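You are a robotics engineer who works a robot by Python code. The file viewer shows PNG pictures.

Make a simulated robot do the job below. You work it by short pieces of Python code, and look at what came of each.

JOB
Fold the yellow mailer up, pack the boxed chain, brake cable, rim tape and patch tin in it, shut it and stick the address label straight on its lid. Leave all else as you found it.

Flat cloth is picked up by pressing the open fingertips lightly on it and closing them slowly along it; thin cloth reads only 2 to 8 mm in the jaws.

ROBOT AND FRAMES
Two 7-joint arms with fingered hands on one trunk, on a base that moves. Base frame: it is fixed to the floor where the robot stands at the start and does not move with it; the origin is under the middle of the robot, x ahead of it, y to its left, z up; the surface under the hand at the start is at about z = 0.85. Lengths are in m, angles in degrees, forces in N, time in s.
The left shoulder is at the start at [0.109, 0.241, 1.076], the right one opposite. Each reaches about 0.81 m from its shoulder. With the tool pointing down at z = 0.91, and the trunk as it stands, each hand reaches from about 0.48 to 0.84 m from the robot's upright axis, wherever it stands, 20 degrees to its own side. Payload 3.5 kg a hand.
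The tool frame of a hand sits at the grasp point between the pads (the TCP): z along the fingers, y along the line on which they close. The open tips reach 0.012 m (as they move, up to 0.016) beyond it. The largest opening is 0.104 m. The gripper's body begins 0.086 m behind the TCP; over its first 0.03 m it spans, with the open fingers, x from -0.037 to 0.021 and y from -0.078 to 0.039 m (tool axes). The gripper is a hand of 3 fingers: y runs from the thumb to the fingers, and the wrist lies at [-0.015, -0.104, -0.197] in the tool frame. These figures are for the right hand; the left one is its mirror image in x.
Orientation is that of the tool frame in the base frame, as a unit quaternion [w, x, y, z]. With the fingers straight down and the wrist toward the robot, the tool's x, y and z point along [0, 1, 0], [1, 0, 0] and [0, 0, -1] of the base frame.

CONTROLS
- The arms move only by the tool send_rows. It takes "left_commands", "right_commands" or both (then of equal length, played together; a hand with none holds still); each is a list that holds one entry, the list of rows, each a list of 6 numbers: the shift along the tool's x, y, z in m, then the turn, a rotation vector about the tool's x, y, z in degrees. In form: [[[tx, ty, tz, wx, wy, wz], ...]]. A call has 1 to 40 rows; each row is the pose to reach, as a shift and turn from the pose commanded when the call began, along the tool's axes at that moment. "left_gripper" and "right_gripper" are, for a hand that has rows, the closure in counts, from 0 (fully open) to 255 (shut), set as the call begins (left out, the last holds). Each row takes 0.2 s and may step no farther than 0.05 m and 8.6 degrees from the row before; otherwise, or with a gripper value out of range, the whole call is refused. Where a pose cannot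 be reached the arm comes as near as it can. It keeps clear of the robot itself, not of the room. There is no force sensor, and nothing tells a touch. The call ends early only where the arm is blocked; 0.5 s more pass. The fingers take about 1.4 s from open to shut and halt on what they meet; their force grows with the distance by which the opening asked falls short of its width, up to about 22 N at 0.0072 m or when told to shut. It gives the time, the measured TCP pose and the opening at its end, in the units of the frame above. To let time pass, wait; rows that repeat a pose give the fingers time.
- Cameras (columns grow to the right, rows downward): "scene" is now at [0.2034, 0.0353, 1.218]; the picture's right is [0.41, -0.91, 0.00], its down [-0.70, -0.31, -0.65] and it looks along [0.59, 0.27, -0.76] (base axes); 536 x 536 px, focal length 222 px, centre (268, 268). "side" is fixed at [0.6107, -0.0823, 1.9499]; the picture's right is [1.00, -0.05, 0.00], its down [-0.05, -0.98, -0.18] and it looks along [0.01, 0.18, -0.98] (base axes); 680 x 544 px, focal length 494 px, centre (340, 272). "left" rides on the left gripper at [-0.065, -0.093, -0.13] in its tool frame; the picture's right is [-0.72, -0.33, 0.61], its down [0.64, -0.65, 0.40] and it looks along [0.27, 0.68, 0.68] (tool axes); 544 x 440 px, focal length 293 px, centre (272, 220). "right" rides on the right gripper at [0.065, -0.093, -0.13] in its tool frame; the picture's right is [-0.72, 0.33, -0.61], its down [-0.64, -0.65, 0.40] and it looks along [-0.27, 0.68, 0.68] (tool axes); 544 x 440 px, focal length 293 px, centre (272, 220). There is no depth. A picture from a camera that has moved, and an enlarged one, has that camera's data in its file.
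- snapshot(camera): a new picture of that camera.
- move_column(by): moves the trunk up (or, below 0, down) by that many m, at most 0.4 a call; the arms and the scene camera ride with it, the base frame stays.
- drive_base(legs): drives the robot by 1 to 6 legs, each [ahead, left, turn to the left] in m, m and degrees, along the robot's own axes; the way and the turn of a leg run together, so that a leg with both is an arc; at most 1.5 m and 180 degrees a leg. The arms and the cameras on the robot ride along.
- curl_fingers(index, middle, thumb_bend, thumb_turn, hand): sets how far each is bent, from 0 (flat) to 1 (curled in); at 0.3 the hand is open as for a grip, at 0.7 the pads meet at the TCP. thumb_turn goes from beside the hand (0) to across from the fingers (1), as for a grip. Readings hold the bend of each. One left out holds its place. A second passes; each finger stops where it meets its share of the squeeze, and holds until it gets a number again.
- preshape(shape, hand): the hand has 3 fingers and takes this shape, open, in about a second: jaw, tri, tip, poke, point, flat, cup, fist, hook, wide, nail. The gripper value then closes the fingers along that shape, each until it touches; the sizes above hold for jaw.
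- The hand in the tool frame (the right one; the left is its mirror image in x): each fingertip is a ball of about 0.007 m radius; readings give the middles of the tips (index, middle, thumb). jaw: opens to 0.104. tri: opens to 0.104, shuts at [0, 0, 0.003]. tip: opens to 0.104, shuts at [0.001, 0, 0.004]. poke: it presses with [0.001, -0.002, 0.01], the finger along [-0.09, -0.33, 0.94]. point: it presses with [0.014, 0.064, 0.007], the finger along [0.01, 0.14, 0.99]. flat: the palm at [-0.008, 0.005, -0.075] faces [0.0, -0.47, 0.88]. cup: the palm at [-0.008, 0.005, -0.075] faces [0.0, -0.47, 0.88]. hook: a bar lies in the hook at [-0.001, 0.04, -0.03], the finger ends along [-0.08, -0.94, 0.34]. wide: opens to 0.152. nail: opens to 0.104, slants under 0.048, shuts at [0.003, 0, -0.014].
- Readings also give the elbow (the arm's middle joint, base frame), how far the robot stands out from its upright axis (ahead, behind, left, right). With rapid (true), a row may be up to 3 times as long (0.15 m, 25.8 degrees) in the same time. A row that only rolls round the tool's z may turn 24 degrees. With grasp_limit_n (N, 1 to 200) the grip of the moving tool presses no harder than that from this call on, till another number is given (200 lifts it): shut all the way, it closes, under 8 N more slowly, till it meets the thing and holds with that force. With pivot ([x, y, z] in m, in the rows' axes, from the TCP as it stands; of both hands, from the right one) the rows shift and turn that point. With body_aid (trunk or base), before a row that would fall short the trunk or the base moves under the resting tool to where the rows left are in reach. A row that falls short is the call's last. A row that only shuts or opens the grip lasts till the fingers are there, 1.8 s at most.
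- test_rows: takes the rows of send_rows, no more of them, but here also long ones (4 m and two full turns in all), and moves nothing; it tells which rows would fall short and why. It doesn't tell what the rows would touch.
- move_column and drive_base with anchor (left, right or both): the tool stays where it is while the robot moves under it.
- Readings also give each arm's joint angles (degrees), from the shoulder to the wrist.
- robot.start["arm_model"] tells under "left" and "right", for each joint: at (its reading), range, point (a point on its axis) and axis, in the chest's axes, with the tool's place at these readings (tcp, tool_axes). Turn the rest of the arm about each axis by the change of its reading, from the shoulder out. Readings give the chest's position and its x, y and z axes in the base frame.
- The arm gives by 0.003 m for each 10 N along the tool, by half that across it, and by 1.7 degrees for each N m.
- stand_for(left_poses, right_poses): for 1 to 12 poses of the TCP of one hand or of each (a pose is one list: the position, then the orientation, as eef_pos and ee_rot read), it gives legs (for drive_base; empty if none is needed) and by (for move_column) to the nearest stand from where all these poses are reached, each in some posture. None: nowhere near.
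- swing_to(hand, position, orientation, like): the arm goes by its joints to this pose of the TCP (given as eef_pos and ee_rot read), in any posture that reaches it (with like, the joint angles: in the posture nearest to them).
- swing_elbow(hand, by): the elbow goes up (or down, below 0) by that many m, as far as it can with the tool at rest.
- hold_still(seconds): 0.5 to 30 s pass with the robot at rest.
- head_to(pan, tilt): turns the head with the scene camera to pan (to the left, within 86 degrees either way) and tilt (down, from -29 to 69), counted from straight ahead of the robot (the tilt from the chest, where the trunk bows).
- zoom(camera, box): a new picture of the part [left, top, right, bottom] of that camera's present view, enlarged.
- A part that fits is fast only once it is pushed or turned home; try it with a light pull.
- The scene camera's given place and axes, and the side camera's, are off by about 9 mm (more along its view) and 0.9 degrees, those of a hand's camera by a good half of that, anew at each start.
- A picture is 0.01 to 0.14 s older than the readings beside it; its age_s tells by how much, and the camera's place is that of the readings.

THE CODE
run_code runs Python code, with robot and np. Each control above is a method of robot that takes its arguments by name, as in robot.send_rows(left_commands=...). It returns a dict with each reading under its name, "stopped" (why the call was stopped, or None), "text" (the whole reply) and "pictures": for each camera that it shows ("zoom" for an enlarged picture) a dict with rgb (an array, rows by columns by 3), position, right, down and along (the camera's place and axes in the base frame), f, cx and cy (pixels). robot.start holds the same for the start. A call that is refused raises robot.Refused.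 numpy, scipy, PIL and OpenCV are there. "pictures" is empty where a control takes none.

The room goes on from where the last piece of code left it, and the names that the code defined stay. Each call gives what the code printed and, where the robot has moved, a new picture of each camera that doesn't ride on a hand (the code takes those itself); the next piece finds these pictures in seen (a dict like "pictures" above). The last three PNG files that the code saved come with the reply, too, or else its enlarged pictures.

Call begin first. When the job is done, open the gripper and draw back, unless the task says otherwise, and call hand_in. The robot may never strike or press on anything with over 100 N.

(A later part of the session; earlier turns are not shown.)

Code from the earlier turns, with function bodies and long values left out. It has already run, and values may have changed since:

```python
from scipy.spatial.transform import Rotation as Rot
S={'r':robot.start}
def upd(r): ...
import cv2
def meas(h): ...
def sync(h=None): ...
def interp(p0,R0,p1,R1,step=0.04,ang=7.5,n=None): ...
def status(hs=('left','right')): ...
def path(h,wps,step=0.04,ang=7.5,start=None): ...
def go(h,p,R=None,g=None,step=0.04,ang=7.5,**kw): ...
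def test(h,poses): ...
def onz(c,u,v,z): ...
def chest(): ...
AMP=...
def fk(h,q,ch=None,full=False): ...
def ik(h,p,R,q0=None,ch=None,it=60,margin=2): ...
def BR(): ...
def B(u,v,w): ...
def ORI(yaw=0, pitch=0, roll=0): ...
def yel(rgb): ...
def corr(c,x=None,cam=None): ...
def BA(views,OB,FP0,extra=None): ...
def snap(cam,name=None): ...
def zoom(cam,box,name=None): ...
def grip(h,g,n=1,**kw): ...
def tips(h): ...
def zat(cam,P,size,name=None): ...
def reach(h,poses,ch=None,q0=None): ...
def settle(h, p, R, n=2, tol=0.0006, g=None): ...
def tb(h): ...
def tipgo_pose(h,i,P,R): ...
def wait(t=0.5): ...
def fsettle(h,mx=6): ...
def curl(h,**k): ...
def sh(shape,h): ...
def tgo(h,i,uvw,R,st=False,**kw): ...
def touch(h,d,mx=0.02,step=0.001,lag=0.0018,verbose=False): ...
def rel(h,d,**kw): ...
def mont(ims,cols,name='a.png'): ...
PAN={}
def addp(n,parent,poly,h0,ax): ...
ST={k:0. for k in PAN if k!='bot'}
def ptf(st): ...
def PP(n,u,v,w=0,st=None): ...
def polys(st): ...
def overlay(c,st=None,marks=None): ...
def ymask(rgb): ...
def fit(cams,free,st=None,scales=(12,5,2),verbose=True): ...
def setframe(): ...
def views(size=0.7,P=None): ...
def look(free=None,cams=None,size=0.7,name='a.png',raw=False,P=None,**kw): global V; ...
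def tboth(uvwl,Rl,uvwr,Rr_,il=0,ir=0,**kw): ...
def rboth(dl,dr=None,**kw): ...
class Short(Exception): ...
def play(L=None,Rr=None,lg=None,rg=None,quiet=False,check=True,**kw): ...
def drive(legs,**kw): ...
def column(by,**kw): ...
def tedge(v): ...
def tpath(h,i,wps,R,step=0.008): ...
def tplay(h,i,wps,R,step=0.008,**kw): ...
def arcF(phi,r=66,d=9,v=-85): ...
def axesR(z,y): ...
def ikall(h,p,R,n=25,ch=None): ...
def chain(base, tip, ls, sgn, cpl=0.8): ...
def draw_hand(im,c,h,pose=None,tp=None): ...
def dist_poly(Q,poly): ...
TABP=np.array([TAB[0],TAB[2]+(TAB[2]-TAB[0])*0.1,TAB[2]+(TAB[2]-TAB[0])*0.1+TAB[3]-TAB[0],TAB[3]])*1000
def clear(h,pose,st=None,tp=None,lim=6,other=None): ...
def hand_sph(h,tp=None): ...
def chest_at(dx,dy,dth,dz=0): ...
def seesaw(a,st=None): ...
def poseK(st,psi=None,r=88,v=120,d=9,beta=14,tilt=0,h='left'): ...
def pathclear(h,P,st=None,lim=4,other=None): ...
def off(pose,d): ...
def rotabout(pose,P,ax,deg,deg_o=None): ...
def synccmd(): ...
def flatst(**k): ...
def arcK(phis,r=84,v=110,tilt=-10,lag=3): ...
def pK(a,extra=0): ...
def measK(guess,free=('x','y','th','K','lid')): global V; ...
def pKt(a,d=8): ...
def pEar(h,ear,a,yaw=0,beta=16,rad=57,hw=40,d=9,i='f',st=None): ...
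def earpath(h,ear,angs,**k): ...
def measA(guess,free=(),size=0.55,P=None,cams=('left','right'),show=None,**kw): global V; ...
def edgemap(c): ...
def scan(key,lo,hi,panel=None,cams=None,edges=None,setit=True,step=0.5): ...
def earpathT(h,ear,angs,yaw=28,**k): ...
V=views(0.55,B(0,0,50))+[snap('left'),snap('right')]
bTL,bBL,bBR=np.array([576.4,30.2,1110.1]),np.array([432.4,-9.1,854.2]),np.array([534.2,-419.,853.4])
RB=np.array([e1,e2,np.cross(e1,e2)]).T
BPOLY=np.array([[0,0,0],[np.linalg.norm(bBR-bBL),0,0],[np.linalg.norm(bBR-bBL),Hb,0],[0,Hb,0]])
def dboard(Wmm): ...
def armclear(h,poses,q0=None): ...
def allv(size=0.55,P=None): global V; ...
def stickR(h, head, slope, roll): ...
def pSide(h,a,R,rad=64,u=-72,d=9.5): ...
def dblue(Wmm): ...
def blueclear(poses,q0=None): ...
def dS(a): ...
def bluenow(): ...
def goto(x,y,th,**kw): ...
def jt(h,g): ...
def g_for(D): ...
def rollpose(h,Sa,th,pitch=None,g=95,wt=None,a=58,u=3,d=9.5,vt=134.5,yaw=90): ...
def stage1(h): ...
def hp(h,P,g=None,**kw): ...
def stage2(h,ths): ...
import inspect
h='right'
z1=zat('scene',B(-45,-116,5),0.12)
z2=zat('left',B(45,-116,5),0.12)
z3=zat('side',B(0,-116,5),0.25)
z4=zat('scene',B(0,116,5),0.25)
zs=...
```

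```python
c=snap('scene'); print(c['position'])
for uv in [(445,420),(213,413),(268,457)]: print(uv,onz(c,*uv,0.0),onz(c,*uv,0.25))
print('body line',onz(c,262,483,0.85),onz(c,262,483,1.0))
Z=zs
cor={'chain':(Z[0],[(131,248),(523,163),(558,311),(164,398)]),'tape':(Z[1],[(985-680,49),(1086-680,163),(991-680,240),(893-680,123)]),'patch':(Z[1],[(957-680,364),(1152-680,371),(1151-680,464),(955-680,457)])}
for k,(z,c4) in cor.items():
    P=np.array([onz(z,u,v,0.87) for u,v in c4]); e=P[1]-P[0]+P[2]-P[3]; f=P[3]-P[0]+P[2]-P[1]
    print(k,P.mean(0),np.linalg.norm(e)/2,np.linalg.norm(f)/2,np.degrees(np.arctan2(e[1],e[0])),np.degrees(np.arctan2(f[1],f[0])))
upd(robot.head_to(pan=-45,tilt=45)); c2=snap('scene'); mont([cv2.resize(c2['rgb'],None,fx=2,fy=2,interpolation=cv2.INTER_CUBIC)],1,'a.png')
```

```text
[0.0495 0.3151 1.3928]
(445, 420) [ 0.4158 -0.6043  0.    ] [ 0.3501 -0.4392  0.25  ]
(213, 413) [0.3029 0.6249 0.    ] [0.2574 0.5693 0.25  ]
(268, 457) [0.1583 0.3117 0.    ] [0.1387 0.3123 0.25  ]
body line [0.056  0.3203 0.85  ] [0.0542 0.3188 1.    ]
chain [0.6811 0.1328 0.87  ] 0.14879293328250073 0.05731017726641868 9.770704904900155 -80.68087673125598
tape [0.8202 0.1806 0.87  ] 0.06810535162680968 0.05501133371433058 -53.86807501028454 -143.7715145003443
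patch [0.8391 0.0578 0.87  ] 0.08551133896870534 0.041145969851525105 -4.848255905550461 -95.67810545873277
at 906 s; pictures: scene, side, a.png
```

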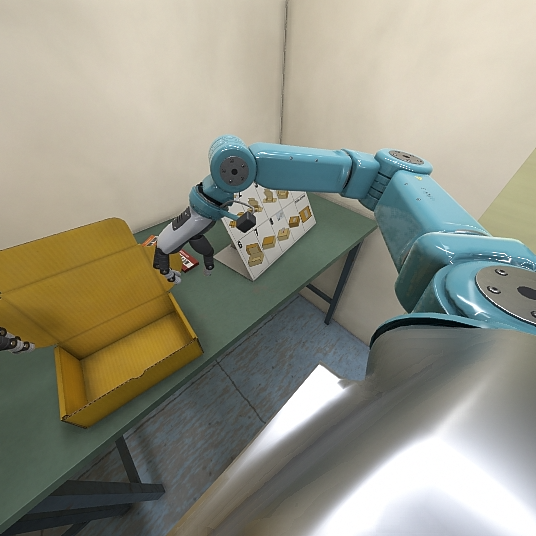

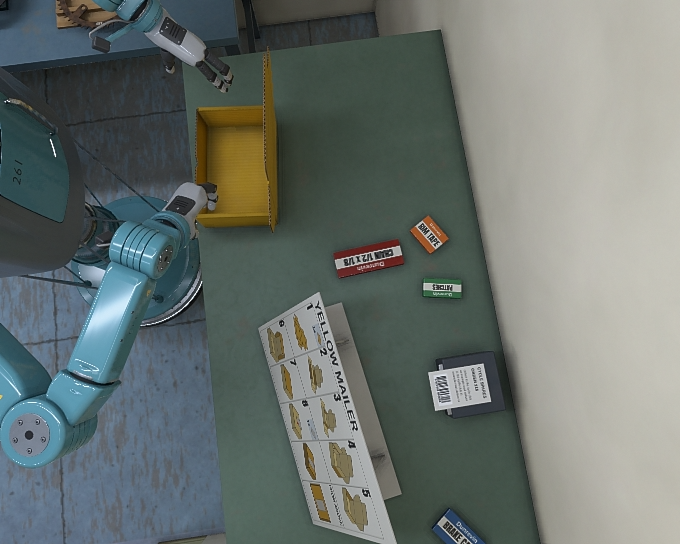

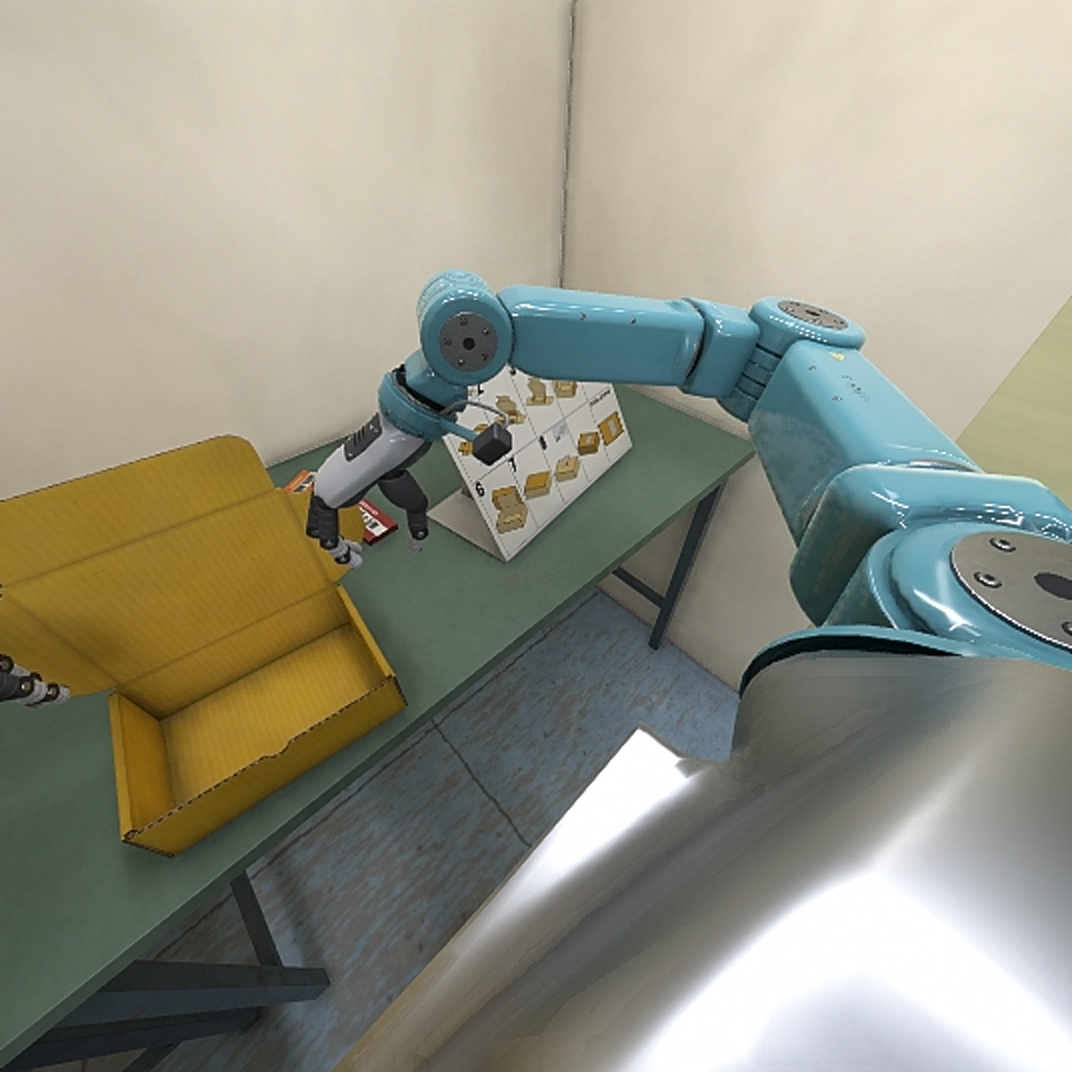

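```python
print('corner',onz(c2,755/2,451/2,0.85),onz(c2,620/2,385/2,0.85))
print('wall',onz(c2,598/2,590/2,0),onz(c2,738/2,693/2,0),'leg',onz(c2,655/2,648/2,0))
upd(robot.head_to(pan=0,tilt=45))
def RW(yaw,pitch=0,roll=0):
    return BR().T@ORI(yaw,pitch,roll)
def chest_abs(x,y,th,dz=0):
    c,R=chest(); x0,y0,t0=S['r']['robot x, y, heading']; Rz=Rot.from_euler('z',th-t0,degrees=True).as_matrix()
    return (np.array([x,y,0])+Rz@(c-[x0,y0,0])+[0,0,dz],Rz@R)
IT={'chain':(np.array([0.6811,0.1328]),9.5),'tape':(np.array([0.8202,0.1806]),-53.8),'patch':(np.array([0.8391,0.0578]),-5.2)}
for stand in [(0.05,0.25,6),(0.08,0.25,6),(0.08,0.3,6),(0.1,0.2,20),(0.1,0.25,15)]:
  for dz in (0,-0.08):
    ch=chest_abs(*stand,dz)
    out=[]
    for nm,yaw,ro in [('chain',99.5,0),('tape',36.2,0),('patch',84.8,0),('patch',84.8,-20),('patch',-5.2,0)]:
        p=np.r_[IT[nm][0],0.865]; R=RW(yaw,0,0)
        if ro: R=Rot.from_rotvec(np.radians(-ro)*R[:,1]*-1).as_matrix()@R
        q,ep,er,P=ik('right',p,R,None,ch,it=150); out.append((nm,yaw,ro,round(ep+er,1),np.round(P[3][2],2)))
    print(stand,dz,out)
```

```text
corner [ 0.3646 -0.618   0.85  ] [ 0.7539 -0.6054  0.85  ]
wall [ 0.7212 -0.6241  0.    ] [ 0.1289 -0.6908  0.    ] leg [ 0.4092 -0.6032  0.    ]
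(0.05, 0.25, 6) 0 [('chain', 99.5, 0, np.float64(20.0), np.float64(1.14)), ('tape', 36.2, 0, np.float64(62.8), np.float64(1.14)), ('patch', 84.8, 0, np.float64(129.0), np.float64(1.15)), ('patch', 84.8, -20, np.float64(82.2), np.float64(1.13)), ('patch', -5.2, 0, np.float64(48.2), np.float64(1.15))]
(0.05, 0.25, 6) -0.08 [('chain', 99.5, 0, np.float64(4.0), np.float64(1.11)), ('tape', 36.2, 0, np.float64(43.0), np.float64(1.1)), ('patch', 84.8, 0, np.float64(113.8), np.float64(1.1)), ('patch', 84.8, -20, np.float64(63.8), np.float64(1.09)), ('patch', -5.2, 0, np.float64(27.9), np.float64(1.11))]
(0.08, 0.25, 6) 0 [('chain', 99.5, 0, np.float64(0.1), np.float64(1.14)), ('tape', 36.2, 0, np.float64(33.6), np.float64(1.14)), ('patch', 84.8, 0, np.float64(103.9), np.float64(1.15)), ('patch', 84.8, -20, np.float64(55.3), np.float64(1.14)), ('patch', -5.2, 0, np.float64(15.9), np.float64(1.15))]
(0.08, 0.25, 6) -0.08 [('chain', 99.5, 0, np.float64(0.0), np.float64(1.09)), ('tape', 36.2, 0, np.float64(13.7), np.float64(1.1)), ('patch', 84.8, 0, np.float64(89.0), np.float64(1.1)), ('patch', 84.8, -20, np.float64(37.6), np.float64(1.1)), ('patch', -5.2, 0, np.float64(0.2), np.float64(1.1))]
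(0.08, 0.3, 6) 0 [('chain', 99.5, 0, np.float64(0.2), np.float64(1.14)), ('tape', 36.2, 0, np.float64(27.5), np.float64(1.14)), ('patch', 84.8, 0, np.float64(108.1), np.float64(1.15)), ('patch', 84.8, -20, np.float64(58.0), np.float64(1.14)), ('patch', -5.2, 0, np.float64(13.4), np.float64(1.15))]
(0.08, 0.3, 6) -0.08 [('chain', 99.5, 0, np.float64(0.0), np.float64(1.09)), ('tape', 36.2, 0, np.float64(6.5), np.float64(1.11)), ('patch', 84.8, 0, np.float64(93.5), np.float64(1.11)), ('patch', 84.8, -20, np.float64(42.2), np.float64(1.09)), ('patch', -5.2, 0, np.float64(0.1), np.float64(1.1))]
(0.1, 0.2, 20) 0 [('chain', 99.5, 0, np.float64(0.1), np.float64(1.14)), ('tape', 36.2, 0, np.float64(0.0), np.float64(1.14)), ('patch', 84.8, 0, np.float64(42.3), np.float64(1.15)), ('patch', 84.8, -20, np.float64(0.0), np.float64(1.13)), ('patch', -5.2, 0, np.float64(0.1), np.float64(1.14))]
(0.1, 0.2, 20) -0.08 [('chain', 99.5, 0, np.float64(0.2), np.float64(1.09)), ('tape', 36.2, 0, np.float64(0.0), np.float64(1.1)), ('patch', 84.8, 0, np.float64(28.0), np.float64(1.1)), ('patch', 84.8, -20, np.float64(0.1), np.float64(1.09)), ('patch', -5.2, 0, np.float64(0.0), np.float64(1.1))]
(0.1, 0.25, 15) 0 [('chain', 99.5, 0, np.float64(0.0), np.float64(1.14)), ('tape', 36.2, 0, np.float64(0.1), np.float64(1.14)), ('patch', 84.8, 0, np.float64(59.6), np.float64(1.15)), ('patch', 84.8, -20, np.float64(6.0), np.float64(1.14)), ('patch', -5.2, 0, np.float64(0.1), np.float64(1.14))]
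(0.1, 0.25, 15) -0.08 [('chain', 99.5, 0, np.float64(0.1), np.float64(1.09)), ('tape', 36.2, 0, np.float64(0.0), np.float64(1.1)), ('patch', 84.8, 0, np.float64(45.5), np.float64(1.1)), ('patch', 84.8, -20, np.float64(0.1), np.float64(1.09)), ('patch', -5.2, 0, np.float64(0.2), np.float64(1.1))]
at 909 s; pictures: scene, side
```

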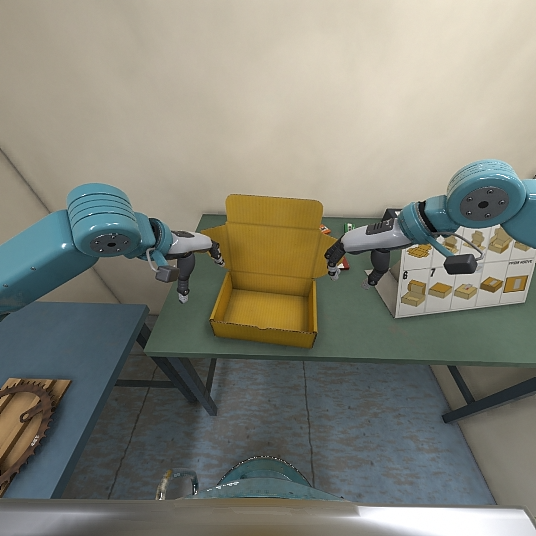

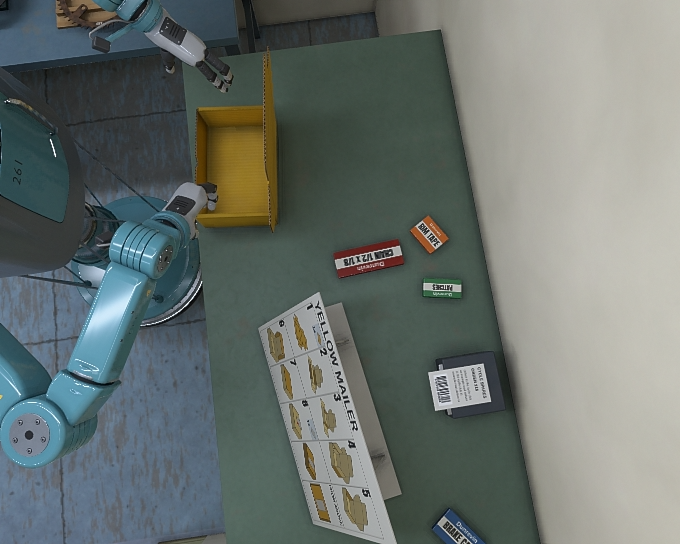

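```python
print(BPOLY,bBL,RB)
def wallx(y): return 0.894+0.0893*(0.701-y)
def party(x): return -0.624+(x-0.721)*0.1126
OBS={'disp':(np.array([0.88,-0.148,0.85]),np.array([0.075,0.07,0.10]),5)}
def dbox(Wm,c,hs,yaw):
    q=(Wm-c)@Rot.from_euler('z',yaw,degrees=True).as_matrix(); d=np.abs(q)-hs
    return np.linalg.norm(np.maximum(d,0),axis=1)+np.minimum(d.max(1),0)
def arm_sph(P):
    pts=[P[3]+(P[5]-P[3])*t for t in np.linspace(0,1,8)]+[P[1]+(P[3]-P[1])*t for t in np.linspace(0,0.85,6)]
    r=[0.06]+[0.05]*7+[0.07,0.065]+[0.06]*4
    return np.array(pts),np.array(r)
def wclear(h,pose,P,tp=None,hs=None,box=True,st=None):
    n,Ps,r=hs or hand_sph(h,tp); p,R=pose; A_,ra=arm_sph(P)
    Wm=np.vstack([Ps@R.T+p,A_]); rr=np.r_[r,ra]; res={}
    res['board']=(dboard(Wm*1000)-rr*1000).min()
    res['wall']=((wallx(Wm[:,1])-Wm[:,0]-rr)*1000).min()
    res['part']=((Wm[:,1]-party(Wm[:,0])-rr)*1000).min()
    res['disp']=((dbox(Wm,*OBS['disp'])-rr)*1000).min()
    big=rr>0.0165
    res['table']=(dist_poly(Wm[big]*1000-[0,0,850.9],TABP)-rr[big]*1000).min()
    if box:
        T=ptf(st or ST); res['box']=min((dist_poly((Wm*1000-T[nm][1])@T[nm][0],PAN[nm]['poly'])-rr*1000).min() for nm in ('F','K','lid','tuck','SL','SR','dL','dR'))
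    return {k:int(round(v)) for k,v in res.items()}
def RG(yaw,tilt=0,pitch=0):
    # world yaw of tool y; tilt about the closing line (+: fingertips swing to the left of tool y, wrist to the right)
    return RW(yaw,pitch,tilt)
def search(h,p,Rs,stands,dzs,top=8,tp=None):
    hs=hand_sph(h,tp); out=[]
    for key,R in Rs.items():
        for s_ in stands:
            for dz in dzs:
                ch=chest_abs(*s_,dz); q,ep,er,P=ik(h,p,R,QN[h],ch,it=120)
                if ep+er>1 or q[3]<30: continue
                c=wclear(h,(p,R),P,hs=hs); out.append((min(c.values()),key,s_,dz,c,np.round(q),np.round(P[3],2)))
    out.sort(key=lambda o:-o[0])
    for o in out[:top]: print(*o)
    return out
QN={'left':[65,43,-53,110,54,-70,42],'right':[65,43,-53,110,54,-70,42]}
import time; t0=time.time()
p=np.r_[IT['chain'][0],0.865]
stands=[(x,y,th) for x in (0.04,0.09) for y in (-0.2,-0.1,0.0,0.1,0.2,0.3) for th in (-10,6,20)]
o=search('left',p,{t:RG(-80.5,t) for t in (0,20,35)},stands,[0,0.1],tp=jt('left',60))
o=search('right',p,{t:RG(99.5,t) for t in (0,-20,-35)},stands,[0,0.1],tp=jt('right',60))
print(time.time()-t0)
```

```text
[[  0.       0.       0.    ]
 [422.3528   0.       0.    ]
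 [422.3528 296.2262   0.    ]
 [  0.     296.2262   0.    ]] [432.4  -9.1 854.2] [[ 0.241   0.4893 -0.8381]
 [-0.9705  0.1198 -0.2091]
 [-0.0019  0.8638  0.5038]]
-21 0 (0.09, -0.2, -10) 0 {'board': 142, 'wall': 207, 'part': 639, 'disp': 178, 'table': 78, 'box': -21} [ 60.  48. -51.  41. 104. -78. -91.] [0.41 0.2  1.12]
-29 20 (0.09, -0.2, -10) 0.1 {'board': 148, 'wall': 241, 'part': 639, 'disp': 183, 'table': 71, 'box': -29} [  42.   51.  -51.   52.  114.  -48. -109.] [0.36 0.22 1.18]
-34 20 (0.04, 0.0, -10) 0 {'board': 154, 'wall': 241, 'part': 692, 'disp': 183, 'table': 71, 'box': -34} [ 61.  41. -64.  70.  85. -45. -61.] [0.37 0.36 1.1 ]
-34 20 (0.04, 0.0, -10) 0.1 {'board': 154, 'wall': 241, 'part': 692, 'disp': 183, 'table': 71, 'box': -34} [ 55.  31. -65.  50.  95. -37. -82.] [0.37 0.32 1.17]
-34 20 (0.09, -0.1, -10) 0.1 {'board': 154, 'wall': 241, 'part': 692, 'disp': 183, 'table': 71, 'box': -34} [ 46.  49. -62.  66. 102. -36. -87.] [0.37 0.31 1.18]
-35 20 (0.09, 0.0, 6) 0 {'board': 154, 'wall': 241, 'part': 692, 'disp': 183, 'table': 71, 'box': -35} [ 66.  22. -71.  64.  83. -47. -63.] [0.37 0.36 1.1 ]
-36 20 (0.09, -0.1, -10) 0 {'board': 154, 'wall': 241, 'part': 692, 'disp': 183, 'table': 71, 'box': -36} [ 52.  59. -59.  83.  94. -43. -69.] [0.36 0.34 1.12]
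-36 35 (0.04, 0.0, -10) 0 {'board': 144, 'wall': 241, 'part': 692, 'disp': 184, 'table': 59, 'box': -36} [ 61.  47. -75.  83.  64. -27. -45.] [0.36 0.39 1.11]
-32 0 (0.09, 0.3, 20) 0.1 {'board': -32, 'wall': 191, 'part': 578, 'disp': 134, 'table': 78, 'box': 144} [ 51.  41. -55.  43. 106. -69. -98.] [ 0.46 -0.02  1.18]
-34 0 (0.09, 0.1, 20) 0.1 {'board': -34, 'wall': 191, 'part': 501, 'disp': 134, 'table': 78, 'box': 177} [ 61.  16. -61.  30.  98. -61. -86.] [ 0.48 -0.08  1.17]
-35 0 (0.09, 0.2, 20) 0.1 {'board': -35, 'wall': 191, 'part': 526, 'disp': 134, 'table': 78, 'box': 170} [ 55.  32. -59.  44. 101. -63. -88.] [ 0.47 -0.07  1.17]
-37 -20 (0.04, 0.1, 20) 0 {'board': -37, 'wall': 248, 'part': 430, 'disp': 164, 'table': 71, 'box': 153} [ 63.  33. -65.  66.  87. -48. -69.] [ 0.44 -0.17  1.1 ]
-37 -20 (0.09, 0.1, 6) 0 {'board': -37, 'wall': 248, 'part': 431, 'disp': 164, 'table': 71, 'box': 153} [ 67.  16. -72.  61.  85. -49. -69.] [ 0.44 -0.16  1.1 ]
-37 -20 (0.09, 0.2, 20) 0 {'board': -37, 'wall': 248, 'part': 423, 'disp': 164, 'table': 71, 'box': 153} [ 54.  54. -63.  88.  90. -45. -68.] [ 0.45 -0.17  1.11]
-37 -35 (0.04, 0.0, 20) 0.1 {'board': -37, 'wall': 248, 'part': 407, 'disp': 189, 'table': 59, 'box': 138} [ 63.  13. -87.  41. 101. -16. -85.] [ 0.43 -0.16  1.17]
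-37 -35 (0.04, 0.1, 6) 0 {'board': -37, 'wall': 248, 'part': 437, 'disp': 189, 'table': 59, 'box': 138} [ 68.  16. -78.  57.  88. -33. -79.] [ 0.39 -0.16  1.1 ]
20.036516427993774
at 909 s; pictures: none, as the robot has not moved
```

```python
def swivel(h,p,R,q,ch,n=12,step=6):
    # walk along the self-motion, both ways
    m=AMP[h]; out=[]
    for sg in (1,-1):
        qq=np.array(q,float); prev=None
        for k in range(n):
            pp,RR,pts,axs=fk(h,qq,ch,True); J=np.r_[np.cross(axs,pp-pts).T,axs.T]; nv=np.linalg.svd(J)[2][-1]
            if prev is None:
                dz=sum(np.cross(axs[i],pts[3]-pts[i])[2]*nv[i] for i in range(3)); nv=nv*np.sign(dz)*sg
            elif nv@prev<0: nv=-nv
            prev=nv; qq=qq+nv/np.abs(nv).max()*step
            if (qq<m['rg'][:,0]+4).any() or (qq>m['rg'][:,1]-4).any(): break
            qq,ep,er,P=ik(h,p,R,qq,ch,it=10)
            if ep+er>1: break
            out.append((qq.copy(),P))
    return out
def search(h,p,Rs,stands,dzs,top=8,tp=None,box=True):
    hs=hand_sph(h,tp); out=[]
    for key,R in Rs.items():
        for s_ in stands:
            for dz in dzs:
                ch=chest_abs(*s_,dz); q,ep,er,P=ik(h,p,R,QN[h],ch,it=60)
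                if ep+er>1 or q[3]<25: continue
                best=None
                for qq,PP_ in [(q,P)]+swivel(h,p,R,q,ch,n=5,step=12):
                    c=wclear(h,(p,R),PP_,hs=hs,box=box); sc=min(c.values())
                    if best is None or sc>best[0]: best=(sc,key,s_,dz,c,np.round(qq),np.round(PP_[3],2))
                out.append(best)
    out.sort(key=lambda o:-o[0])
    for o in out[:top]: print(*o)
    return out
print(AMP['left']['rg'])
t0=time.time()
stands=[(x,y,th) for x in (0.05,0.10) for y in (-0.2,-0.1,0.0) for th in (-15,5)]
o=search('left',p,{t:RG(-80.5,t) for t in (0,20,35)},stands,[0.05,0.15],tp=jt('left',60))
stands=[(x,y,th) for x in (0.05,0.10) for y in (0.1,0.2,0.3) for th in (5,25)]
o=search('right',p,{t:RG(99.5,t) for t in (0,-20,-35)},stands,[0.05,0.15],tp=jt('right',60))
print(time.time()-t0)
```

```text
[[ -66.  170.]
 [ -23.  147.]
 [-147.  147.]
 [   2.  144.]
 [-164.  164.]
 [-115.  115.]
 [-172.  172.]]
-6 0 (0.1, -0.1, -15) 0.15 {'board': 151, 'wall': 207, 'part': 693, 'disp': 178, 'table': 78, 'box': -6} [  61.   37. -101.   28.  154.  -53. -109.] [0.46 0.22 1.23]
-6 0 (0.1, 0.0, -15) 0.15 {'board': 173, 'wall': 207, 'part': 693, 'disp': 178, 'table': 78, 'box': -6} [  65.   33. -105.   40.  149.  -40.  -96.] [0.47 0.3  1.24]
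-9 0 (0.1, 0.0, -15) 0.05 {'board': 173, 'wall': 207, 'part': 693, 'disp': 178, 'table': 78, 'box': -9} [  84.   46. -117.   68.  143.  -35.  -79.] [0.48 0.35 1.22]
-11 0 (0.1, -0.2, -15) 0.05 {'board': 143, 'wall': 207, 'part': 626, 'disp': 178, 'table': 78, 'box': -11} [  75.   57. -109.   44.  154.  -60. -107.] [0.44 0.2  1.21]
-15 20 (0.1, -0.2, -15) 0.15 {'board': 136, 'wall': 241, 'part': 626, 'disp': 183, 'table': 71, 'box': -15} [  25.   41.  -11.   46.   90.  -57. -115.] [0.36 0.18 1.17]
-17 20 (0.1, 0.0, -15) 0.05 {'board': 154, 'wall': 241, 'part': 692, 'disp': 183, 'table': 71, 'box': -17} [  90.   51. -128.   88.   96.   -6.  -42.] [0.47 0.38 1.25]
-19 20 (0.1, 0.0, -15) 0.15 {'board': 154, 'wall': 241, 'part': 692, 'disp': 183, 'table': 71, 'box': -19} [  67.   43. -113.   68.  154.   -7. -108.] [0.46 0.34 1.26]
-19 35 (0.1, -0.2, -15) 0.15 {'board': 141, 'wall': 241, 'part': 626, 'disp': 184, 'table': 59, 'box': -19} [  69.   55. -136.   59.   62.   33.  -19.] [0.43 0.2  1.28]
-1 0 (0.1, 0.3, 25) 0.15 {'board': -1, 'wall': 191, 'part': 591, 'disp': 134, 'table': 78, 'box': 165} [  60.   46. -101.   40.  152.  -54. -115.] [0.5  0.   1.25]
-2 0 (0.1, 0.2, 25) 0.15 {'board': -2, 'wall': 191, 'part': 536, 'disp': 134, 'table': 78, 'box': 177} [  65.   37. -105.   43.  149.  -46. -105.] [ 0.52 -0.05  1.24]
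-6 0 (0.1, 0.1, 25) 0.05 {'board': -6, 'wall': 191, 'part': 454, 'disp': 134, 'table': 78, 'box': 177} [  85.   35. -119.   63.  146.  -38.  -82.] [ 0.55 -0.13  1.22]
-6 0 (0.1, 0.2, 25) 0.05 {'board': -6, 'wall': 191, 'part': 481, 'disp': 134, 'table': 78, 'box': 177} [  83.   50. -116.   69.  144.  -42.  -89.] [ 0.53 -0.1   1.23]
-8 0 (0.1, 0.1, 25) 0.15 {'board': -8, 'wall': 191, 'part': 511, 'disp': 134, 'table': 78, 'box': 177} [  66.   22. -107.   30.  149.  -46.  -99.] [ 0.51 -0.07  1.23]
-11 0 (0.1, 0.3, 25) 0.05 {'board': -11, 'wall': 191, 'part': 532, 'disp': 134, 'table': 78, 'box': 177} [  79.   61. -112.   67.  145.  -50. -100.] [ 0.5  -0.06  1.23]
-20 0 (0.05, 0.2, 25) 0.05 {'board': -20, 'wall': 191, 'part': 533, 'disp': 134, 'table': 78, 'box': 176} [  81.   41. -115.   46.  152.  -53.  -98.] [ 0.49 -0.06  1.21]
-21 0 (0.05, 0.3, 25) 0.05 {'board': -21, 'wall': 191, 'part': 587, 'disp': 134, 'table': 78, 'box': 149} [  78.   50. -112.   44.  152.  -61. -107.] [ 0.48 -0.    1.21]
5.8634724617004395
at 909 s; pictures: none, as the robot has not moved
```

```python
stands=[(x,y,th) for x in (0.04,0.10) for y in (-0.2,-0.1,0.0,0.1) for th in (-15,5)]
ST0=dict(ST)
for dy in (0,110):
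    ST['y']=ST0['y']+dy; ST['x']=ST0['x']-dy*0.089
    print('--- shift',dy)
    for nm,yaws in (('chain',(-80.5,-30,20)),('tape',(36.2,-53.8)),('patch',(-5.2,-95))):
        for yw in yaws:
            print(nm,yw,end=': ')
            o=search('left',np.r_[IT[nm][0],0.865],{t:RG(yw,t) for t in ((0,25) if abs(yw)>60 else (0,))},stands,[-0.05,0.05],top=1,tp=jt('left',60))
            if not o: print()
ST.update(ST0)
```

```text
--- shift 0
chain -80.5: -1 0 (0.1, 0.1, -15) 0.05 {'board': 173, 'wall': 207, 'part': 693, 'disp': 178, 'table': 78, 'box': -1} [  86.   33. -120.   66.  140.  -29.  -67.] [0.5  0.39 1.22]
chain -30: -9 0 (0.1, 0.1, -15) 0.05 {'board': 92, 'wall': 198, 'part': 714, 'disp': 190, 'table': 78, 'box': -9} [  88.   35. -123.   88.   36.  -33.   79.] [0.5  0.4  1.23]
chain 20: 17 0 (0.04, -0.2, 5) 0.05 {'board': 33, 'wall': 200, 'part': 652, 'disp': 209, 'table': 78, 'box': 17} [ 49.   3.  -0.  48.  -7. -55.  16.] [0.3  0.08 1.09]
tape 36.2: 56 0 (0.1, -0.2, -15) 0.05 {'board': 56, 'wall': 61, 'part': 626, 'disp': 145, 'table': 78, 'box': 61} [  77.   42. -111.   36.   68.  -38.   72.] [0.48 0.13 1.2 ]
tape -53.8: -43 0 (0.1, 0.1, -15) -0.05 {'board': 232, 'wall': 69, 'part': 734, 'disp': 204, 'table': 78, 'box': -43} [  91.   26. -115.   36.  138.  -41.  -48.] [0.51 0.35 1.15]
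patch -5.2: 40 0 (0.1, -0.1, -15) 0.05 {'board': 52, 'wall': 42, 'part': 604, 'disp': 98, 'table': 78, 'box': 40} [  81.   27. -117.   38.   83.  -26.   40.] [0.5  0.16 1.2 ]
patch -95: 
--- shift 110
chain -80.5: 74 0 (0.1, -0.2, -15) 0.05 {'board': 143, 'wall': 207, 'part': 626, 'disp': 178, 'table': 78, 'box': 74} [  75.   57. -109.   44.  154.  -60. -107.] [0.44 0.2  1.21]
chain -30: 59 0 (0.04, -0.2, 5) -0.05 {'board': 92, 'wall': 198, 'part': 669, 'disp': 190, 'table': 78, 'box': 59} [ 62.  11.   3.  44.  30. -74. -47.] [0.33 0.12 1.04]
chain 20: 38 0 (0.04, -0.2, -15) -0.05 {'board': 38, 'wall': 200, 'part': 633, 'disp': 209, 'table': 78, 'box': 50} [ 49.  65. -49.  90.  40. -66.  62.] [0.33 0.24 1.09]
tape 36.2: 61 0 (0.1, -0.2, -15) -0.05 {'board': 79, 'wall': 61, 'part': 626, 'disp': 145, 'table': 78, 'box': 66} [ 85.  54. -98.  57.  57. -55.  70.] [0.46 0.18 1.14]
tape -53.8: -6 0 (0.1, 0.0, -15) -0.05 {'board': 211, 'wall': 69, 'part': 734, 'disp': 204, 'table': 78, 'box': -6} [  89.   36. -112.   35.  142.  -47.  -60.] [0.5  0.3  1.14]
patch -5.2: 42 0 (0.1, -0.2, -15) -0.05 {'board': 47, 'wall': 42, 'part': 604, 'disp': 98, 'table': 78, 'box': 67} [ 65.  45. -53.  56.  54. -53.  18.] [0.47 0.15 1.08]
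patch -95:
at 909 s; pictures: none, as the robot has not moved
```

```python
look(['x','y','th','K','lid'],size=0.6,P=B(0,0,100)); print({k:round(ST[k],1) for k in ('x','y','th','K','lid')}); setframe(ST) if len(inspect.signature(setframe).parameters) else setframe()
PL=path('left',[(B(-110,230,260),ORI(-20))]); print(test('left',PL),pathclear('left',PL))
Pd=path('right',[(B(10,-121,130),ORI(90,0)),(B(10,-121,52),ORI(90,0))],step=0.02)
p1=np.array([0.392,0.465,B(0,0,0)[2]]); dth=6.5
end=rotabout(Pd[-1],B(0,0,0),[0,0,1],dth); end=(end[0]+p1-B(0,0,0),end[1])
Pm=interp(*Pd[-1],*end,0.006,1)
print(test('right',Pd+Pm),pathclear('right',Pd))
```

```text
{'x': 397.7, 'y': 349.6, 'th': -1.0, 'K': 85.9, 'lid': 1.2} inl 0.54
{'x': 397.7, 'y': 349.6, 'th': -1.0, 'K': 85.9, 'lid': 1.2}
every row is in reach
left fingertips at the last pose, as now bent (base frame): [[0.343, 0.556, 1.107], [0.351, 0.571, 1.106], [0.236, 0.603, 1.109]] {}
every row is in reach
right fingertips at the last pose, as now bent (base frame): [[0.405, 0.373, 0.898], [0.422, 0.375, 0.898], [0.417, 0.316, 0.899]] {}
at 913 s; pictures: scene, side, a.png
```

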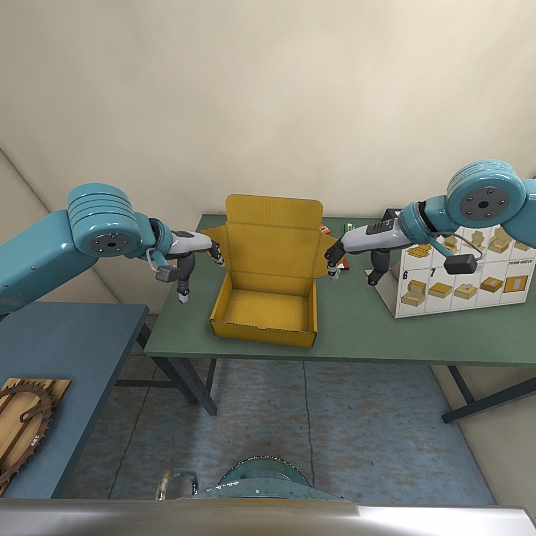

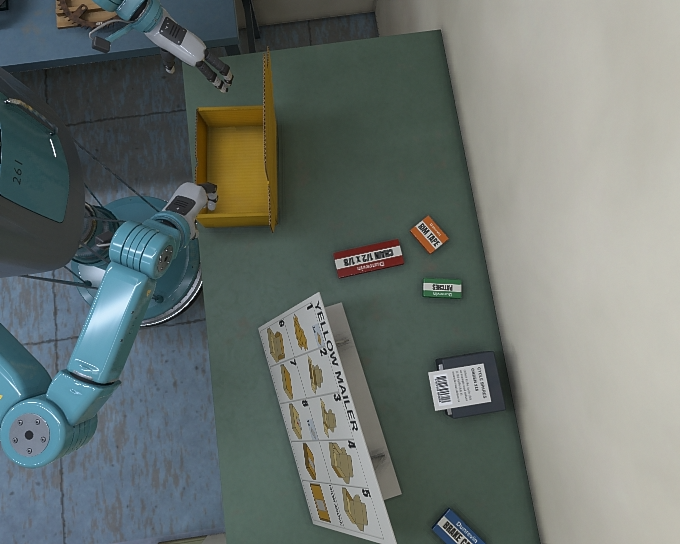

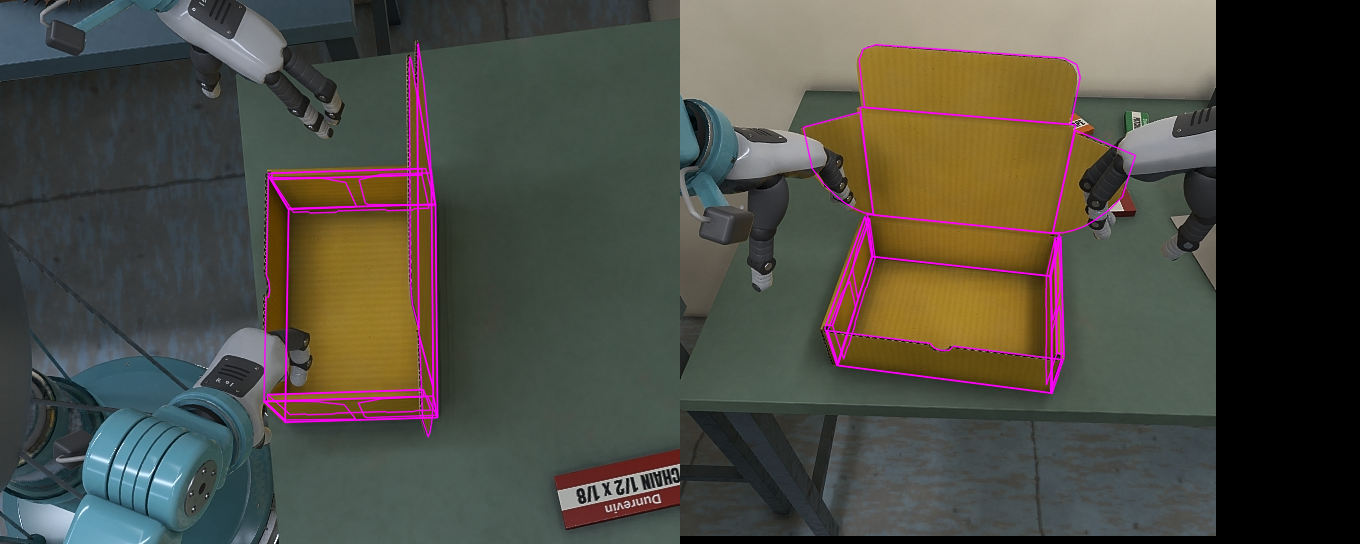

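```python
hp('left',PL); hp('right',Pd)
grip('right',235,2,grasp_limit_n=12); fsettle('right'); status(['right'])
hp('right',Pm)
grip('right',150,2,grasp_limit_n=200); fsettle('right')
ST.update(x=392,y=465,th=5.5); setframe()
go('right',B(0,-121,140),ORI(90),step=0.02)
go('right',B(-50,-230,230),ORI(60))
look(['x','y','th','K','lid'],size=0.6,P=B(0,0,100)); setframe()
```

```text
L p=[0.2911 0.5818 1.1088] err=[-0.6  0.3 -1.2]mm 0.2deg gap=0.0976 J=[65.0, 66.3, -37.1, 133.5, 77.0, -84.6, 32.4]
 R p=[0.4052 0.2289 0.9019] err=[-0.5  0.4 -0.1]mm 0.3deg gap=0.043 J=[74.1, 41.2, -83.0, 89.8, 98.6, -53.4, -44.1]
 R p=[0.4051 0.2286 0.9016] err=[-0.6  0.1 -0.4]mm 0.3deg gap=0.0106 J=[74.1, 41.2, -83.0, 89.8, 98.6, -53.5, -44.1]
 R p=[0.4141 0.3457 0.901 ] err=[ 0.5  0.2 -1. ]mm 0.5deg gap=0.0078 J=[76.4, 20.5, -83.9, 74.4, 97.2, -55.5, -44.4]
 R p=[0.4036 0.3444 0.9887] err=[ 0.  -0.2 -1.3]mm 0.4deg gap=0.0397 J=[84.9, 23.7, -81.6, 82.9, 100.1, -61.7, -36.2]
 R p=[0.3628 0.2337 1.0791] err=[-1.5  2.4 -0.9]mm 0.4deg gap=0.0398 J=[95.3, 51.0, -80.1, 117.8, 88.4, -61.6, 8.5]
{'x': 400.2, 'y': 461.6, 'th': 2.5, 'K': 84.5, 'lid': 1.3} inl 0.5
at 932 s; pictures: scene, side, a.png
```

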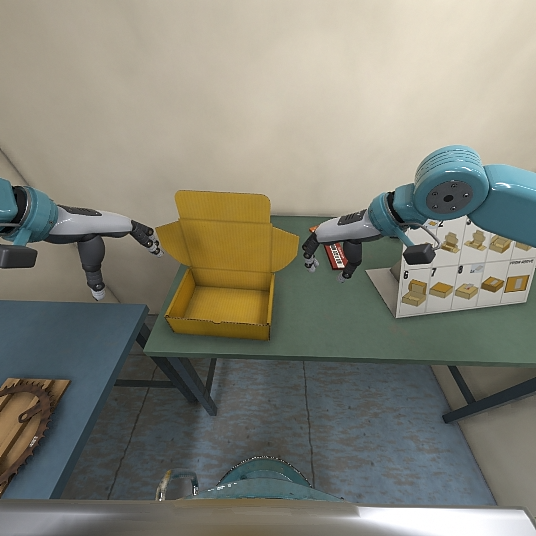

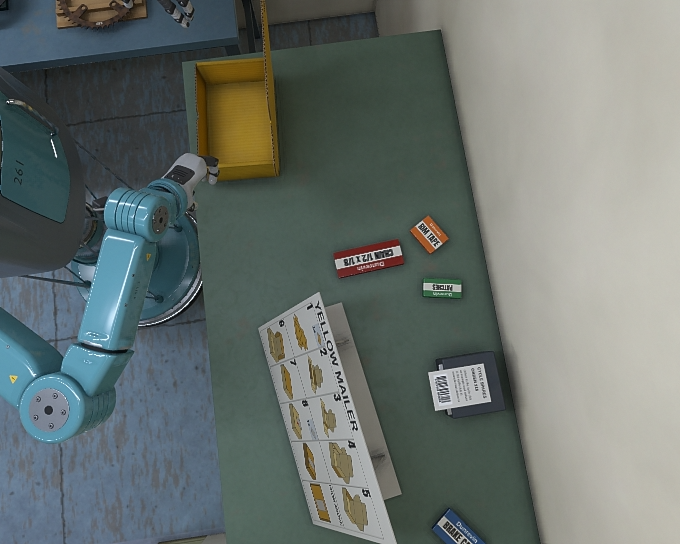

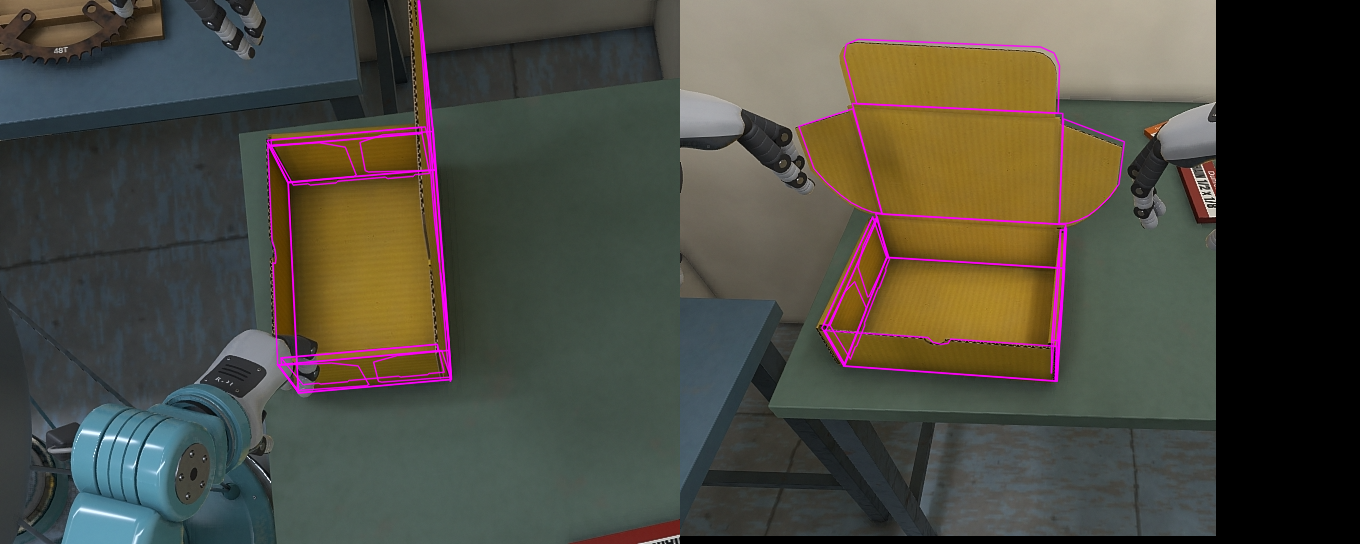

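```python
ST['K']=86.3; ST['lid']=0
z=zs[3]; a=onz(z,988-680,927-544,0.87); b=onz(z,908-680,1018-544,0.87); c_=onz(z,1150-680,1086-544,0.87)
print(a,b,np.linalg.norm(a-b),np.degrees(np.arctan2(*(c_-a)[1::-1])))
d=(c_-a)/np.linalg.norm(c_-a); pc=(a+b)/2+d*0.055; print(pc); pc[2]=0.865
stands=[(x,y,th) for x in (0.08,0.14) for y in (-0.2,-0.28,-0.35) for th in (-60,-40,-20,0,15)]
yw=np.degrees(np.arctan2(d[1],d[0]))
o=search('right',pc,{t:RG(yw+90,t) for t in (0,-20,-35)},stands,[-0.05,0.05,0.15],top=8,tp=jt('right',60),box=False)
print()
o=search('left',pc,{(y_,t):RG(yw+y_,t) for y_ in (90,-90) for t in (0,-25,25,45)},stands,[0.05,0.15],top=5,tp=jt('left',60),box=False)
```

```text
[ 0.8182 -0.3987  0.87  ] [ 0.7799 -0.4345  0.87  ] 0.052463038047568224 -46.38189680267339
[ 0.837  -0.4564  0.87  ]
58 -20 (0.08, -0.28, 15) 0.05 {'board': 58, 'wall': 102, 'part': 58, 'disp': 176, 'table': 71} [ 60.  23. -39.  33.  50. -37. -40.] [ 0.46 -0.54  1.13]
58 -20 (0.14, -0.28, 15) 0.15 {'board': 58, 'wall': 102, 'part': 58, 'disp': 176, 'table': 71} [ 44.  19. -25.  36.  40. -30. -42.] [ 0.47 -0.53  1.17]
57 -20 (0.08, -0.2, 15) -0.05 {'board': 57, 'wall': 102, 'part': 61, 'disp': 176, 'table': 71} [ 59.  38. -34.  53.  54. -53. -38.] [ 0.45 -0.53  1.05]
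57 -20 (0.14, -0.2, 15) 0.05 {'board': 57, 'wall': 102, 'part': 59, 'disp': 176, 'table': 71} [ 37.  34. -16.  64.  42. -49. -39.] [ 0.45 -0.54  1.08]
57 -20 (0.14, -0.28, 0) 0.05 {'board': 57, 'wall': 102, 'part': 61, 'disp': 176, 'table': 71} [ 61.   5. -33.  30.  37. -40. -42.] [ 0.46 -0.53  1.13]
55 -20 (0.14, -0.2, 0) 0.05 {'board': 55, 'wall': 102, 'part': 79, 'disp': 176, 'table': 71} [ 72.  19. -88.  29.  95. -27. -47.] [ 0.47 -0.51  1.16]
55 -20 (0.14, -0.2, 15) 0.15 {'board': 55, 'wall': 102, 'part': 82, 'disp': 176, 'table': 71} [ 53.  34. -68.  32.  91. -18. -53.] [ 0.49 -0.51  1.21]
53 -20 (0.08, -0.28, 15) -0.05 {'board': 58, 'wall': 102, 'part': 53, 'disp': 176, 'table': 71} [ 56.  22. -14.  55.  30. -61. -38.] [ 0.45 -0.54  1.02]

34 (-90, 45) (0.14, -0.35, -60) 0.05 {'board': 34, 'wall': 109, 'part': 110, 'disp': 34, 'table': 46} [  73.   76. -126.   64.   29.   44.  -12.] [ 0.66 -0.21  1.23]
30 (-90, 25) (0.14, -0.35, -60) 0.05 {'board': 30, 'wall': 72, 'part': 106, 'disp': 57, 'table': 68} [  53.   72.  -82.   53.  156.  -53. -142.] [ 0.66 -0.22  1.2 ]
25 (-90, 25) (0.14, -0.28, -60) 0.05 {'board': 25, 'wall': 72, 'part': 106, 'disp': 57, 'table': 68} [  64.   63.  -93.   46.  156.  -52. -137.] [ 0.66 -0.2   1.19]
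19 (90, 0) (0.14, -0.35, -60) 0.15 {'board': 20, 'wall': 105, 'part': 19, 'disp': 177, 'table': 78} [  65.   46. -107.   51.   59.  -65.  132.] [ 0.64 -0.35  1.25]
5 (90, 0) (0.08, -0.28, -60) 0.05 {'board': 5, 'wall': 105, 'part': 19, 'disp': 177, 'table': 78} [ 58.  21.  11.  27. -34. -77.  87.] [ 0.53 -0.36  1.13]
at 932 s; pictures: none, as the robot has not moved
```

```python
def robo(P):
    x,y,th=S['r']['robot x, y, heading']; return (np.atleast_2d(P)-[x,y,0])@Rot.from_euler('z',th,degrees=True).as_matrix()
def fromrobo(p):
    x,y,th=S['r']['robot x, y, heading']; return Rot.from_euler('z',th,degrees=True).apply(p)+[x,y,0]
def RR_(yaw,pitch=0,roll=0): return RW(yaw+S['r']['robot x, y, heading'][2],pitch,roll)
for q in ([30,15,-15,130,0,0,0],[40,20,-25,125,20,-30,0],[35,20,-30,125,30,-20,10],[20,15,-20,130,20,-10,10]):
    p_,R_,P,ax=fk('right',np.array(q,float),chest(),True); print(q,'sh',robo(P[1]).round(2),'el',robo(P[3]).round(2),'wr',robo(P[5]).round(2),'tcp',robo(p_).round(2),'z',R_[:,2].round(2),'y',R_[:,1].round(2))
status()
```

```text
[30, 15, -15, 130, 0, 0, 0] sh [[ 0.06 -0.24  1.23]] el [[ 0.2  -0.31  0.97]] wr [[ 0.35 -0.22  1.19]] tcp [[ 0.48 -0.12  1.35]] z [0.86 0.36 0.38] y [-0.46  0.2   0.86]
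[40, 20, -25, 125, 20, -30, 0] sh [[ 0.06 -0.24  1.23]] el [[ 0.24 -0.33  1.01]] wr [[ 0.37 -0.19  1.21]] tcp [[ 0.54 -0.05  1.26]] z [ 0.83  0.52 -0.22] y [0.   0.39 0.92]
[35, 20, -30, 125, 30, -20, 10] sh [[ 0.06 -0.24  1.23]] el [[ 0.22 -0.33  0.99]] wr [[ 0.36 -0.17  1.17]] tcp [[ 0.49 -0.    1.23]] z [ 0.57  0.79 -0.22] y [0.12 0.19 0.98]
[20, 15, -20, 130, 20, -10, 10] sh [[ 0.06 -0.24  1.23]] el [[ 0.15 -0.31  0.95]] wr [[ 0.33 -0.19  1.13]] tcp [[ 0.49 -0.07  1.23]] z [ 0.72  0.69 -0.03] y [ 0.06 -0.02  1.  ]
 L p=[0.2926 0.5824 1.1089] err=[ 0.9  0.9 -1.1]mm 0.1deg gap=0.0976 J=[65.5, 66.2, -36.9, 133.5, 77.4, -85.0, 32.6]
 R p=[0.3628 0.2337 1.0791] err=[-1.5  2.4 -0.9]mm 0.4deg gap=0.0398 J=[95.3, 51.0, -80.1, 117.8, 88.4, -61.6, 8.5]
at 932 s; pictures: none, as the robot has not moved
```

```python
def quat(R):
    q=Rot.from_matrix(R).as_quat(); return [float(q[3]),float(q[0]),float(q[1]),float(q[2])]
def swingq(h,q):
    p_,R_=fk(h,np.array(q,float),chest()); r=upd(robot.swing_to(hand=h,position=[float(x) for x in p_],orientation=quat(R_),like=[float(x) for x in q])); sync(h); print(r['stopped']); status([h])
def nowclear(h,box=True):
    q=np.array(S['r'][h+'_joint angles'],float); p_,R_,P,ax=fk(h,q,chest(),True); return wclear(h,meas(h),P,box=box),np.round(P[3],3)
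def plan(h,poses,ch=None,q0=None,box=True,tp=None,verbose=False):
    q=q0; res={}; worst=0; hs=hand_sph(h,tp)
    for pose in poses:
        q,ep,er,P=ik(h,*pose,q,ch); worst=max(worst,ep+er); c=wclear(h,pose,P,hs=hs,box=box)
        if verbose: print(np.round(pose[0],3),c,np.round(q),np.round(P[3],2),round(ep+er,1))
        for k,v in c.items(): res[k]=min(res.get(k,999),v)
    return res,round(worst,1),np.round(q),np.round(P[3],2)
QPARK=[30,15,-15,130,0,0,0]
drive([[-0.12,0,0]]); drive([[0,-0.2,0]])
swingq('right',QPARK)
print(nowclear('right'))
```

```text
base [-0.2077, 0.2869, 5.9] None stands [0.495, 0.24, 0.583, 0.522]
base [-0.1904, 0.0891, 6.0] None stands [0.495, 0.24, 0.581, 0.525]
Traceback (most recent call last):
  File "code117", line 16, in <module>
    swingq('right',QPARK)
    ~~~~~~^^^^^^^^^^^^^^^
  File "code117", line 4, in swingq
    p_,R_=fk(h,np.array(q,float),chest()); r=upd(robot.swing_to(hand=h,position=[float(x) for x in p_],orientation=quat(R_),like=[float(x) for x in q])); sync(h); print(r['stopped']); status([h])
                                                 ~~~~~~~~~~~~~~^^^^^^^^^^^^^^^^^^^^^^^^^^^^^^^^^^^^^^^^^^^^^^^^^^^^^^^^^^^^^^^^^^^^^^^^^^^^^^^^^^^^^^^^
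Refused: it found no way there; nothing moved
at 937 s; pictures: scene, side
```

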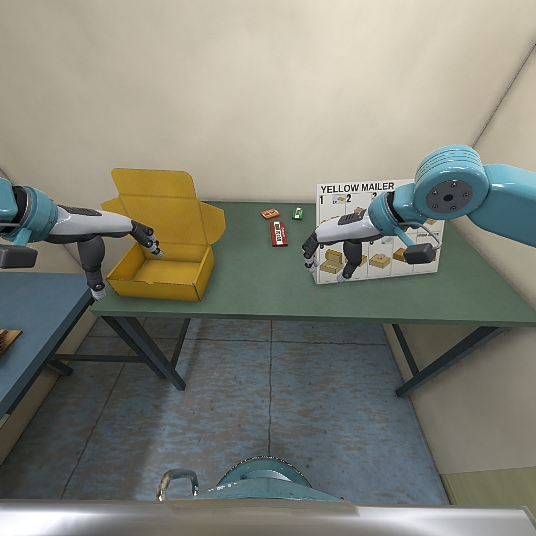

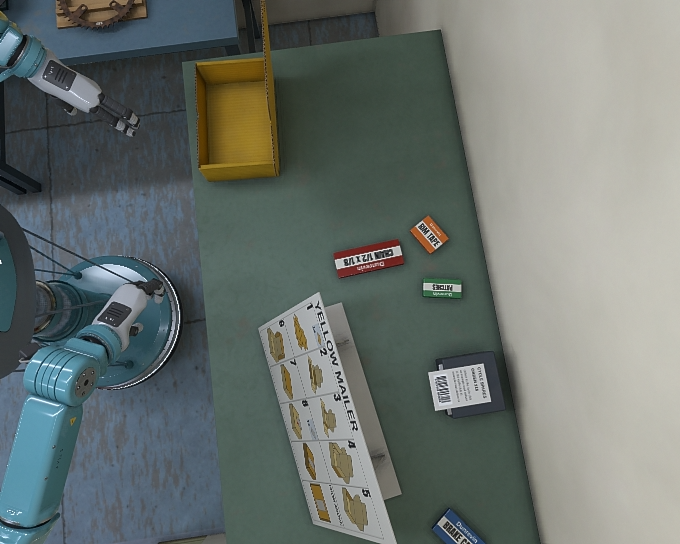

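```python
def jpath(h,q1,n=30):
    q0=np.array(S['r'][h+'_joint angles'],float); wps=[fk(h,q0+(np.array(q1)-q0)*t,chest()) for t in np.linspace(0,1,6)[1:]]
    return path(h,wps,step=0.035,ang=6)
def elbow(h,by):
    r=upd(robot.swing_elbow(hand=h,by=by)); print(r['stopped'],r[h+'_elbow'],r[h+'_joint angles'])
QPARK=[35,20,-25,125,20,-20,0]
Pp=jpath('right',QPARK); print(len(Pp),test('right',Pp[:40]))
hp('right',Pp); print(robo(S['r']['right_elbow']),S['r']['stands out'])
```

```text
17 every row is in reach
right fingertips at the last pose, as now bent (base frame): [[0.34, 0.111, 1.272], [0.351, 0.098, 1.277], [0.347, 0.089, 1.22]]
 R p=[0.343  0.096  1.2481] err=[-0.3  2.7  1. ]mm 0.1deg gap=0.0398 J=[38.5, 26.8, -31.3, 124.9, -0.4, -17.8, 25.2]
[[ 0.2306 -0.3655  1.0104]] [0.549, 0.24, 0.583, 0.435]
at 943 s; pictures: scene, side
```

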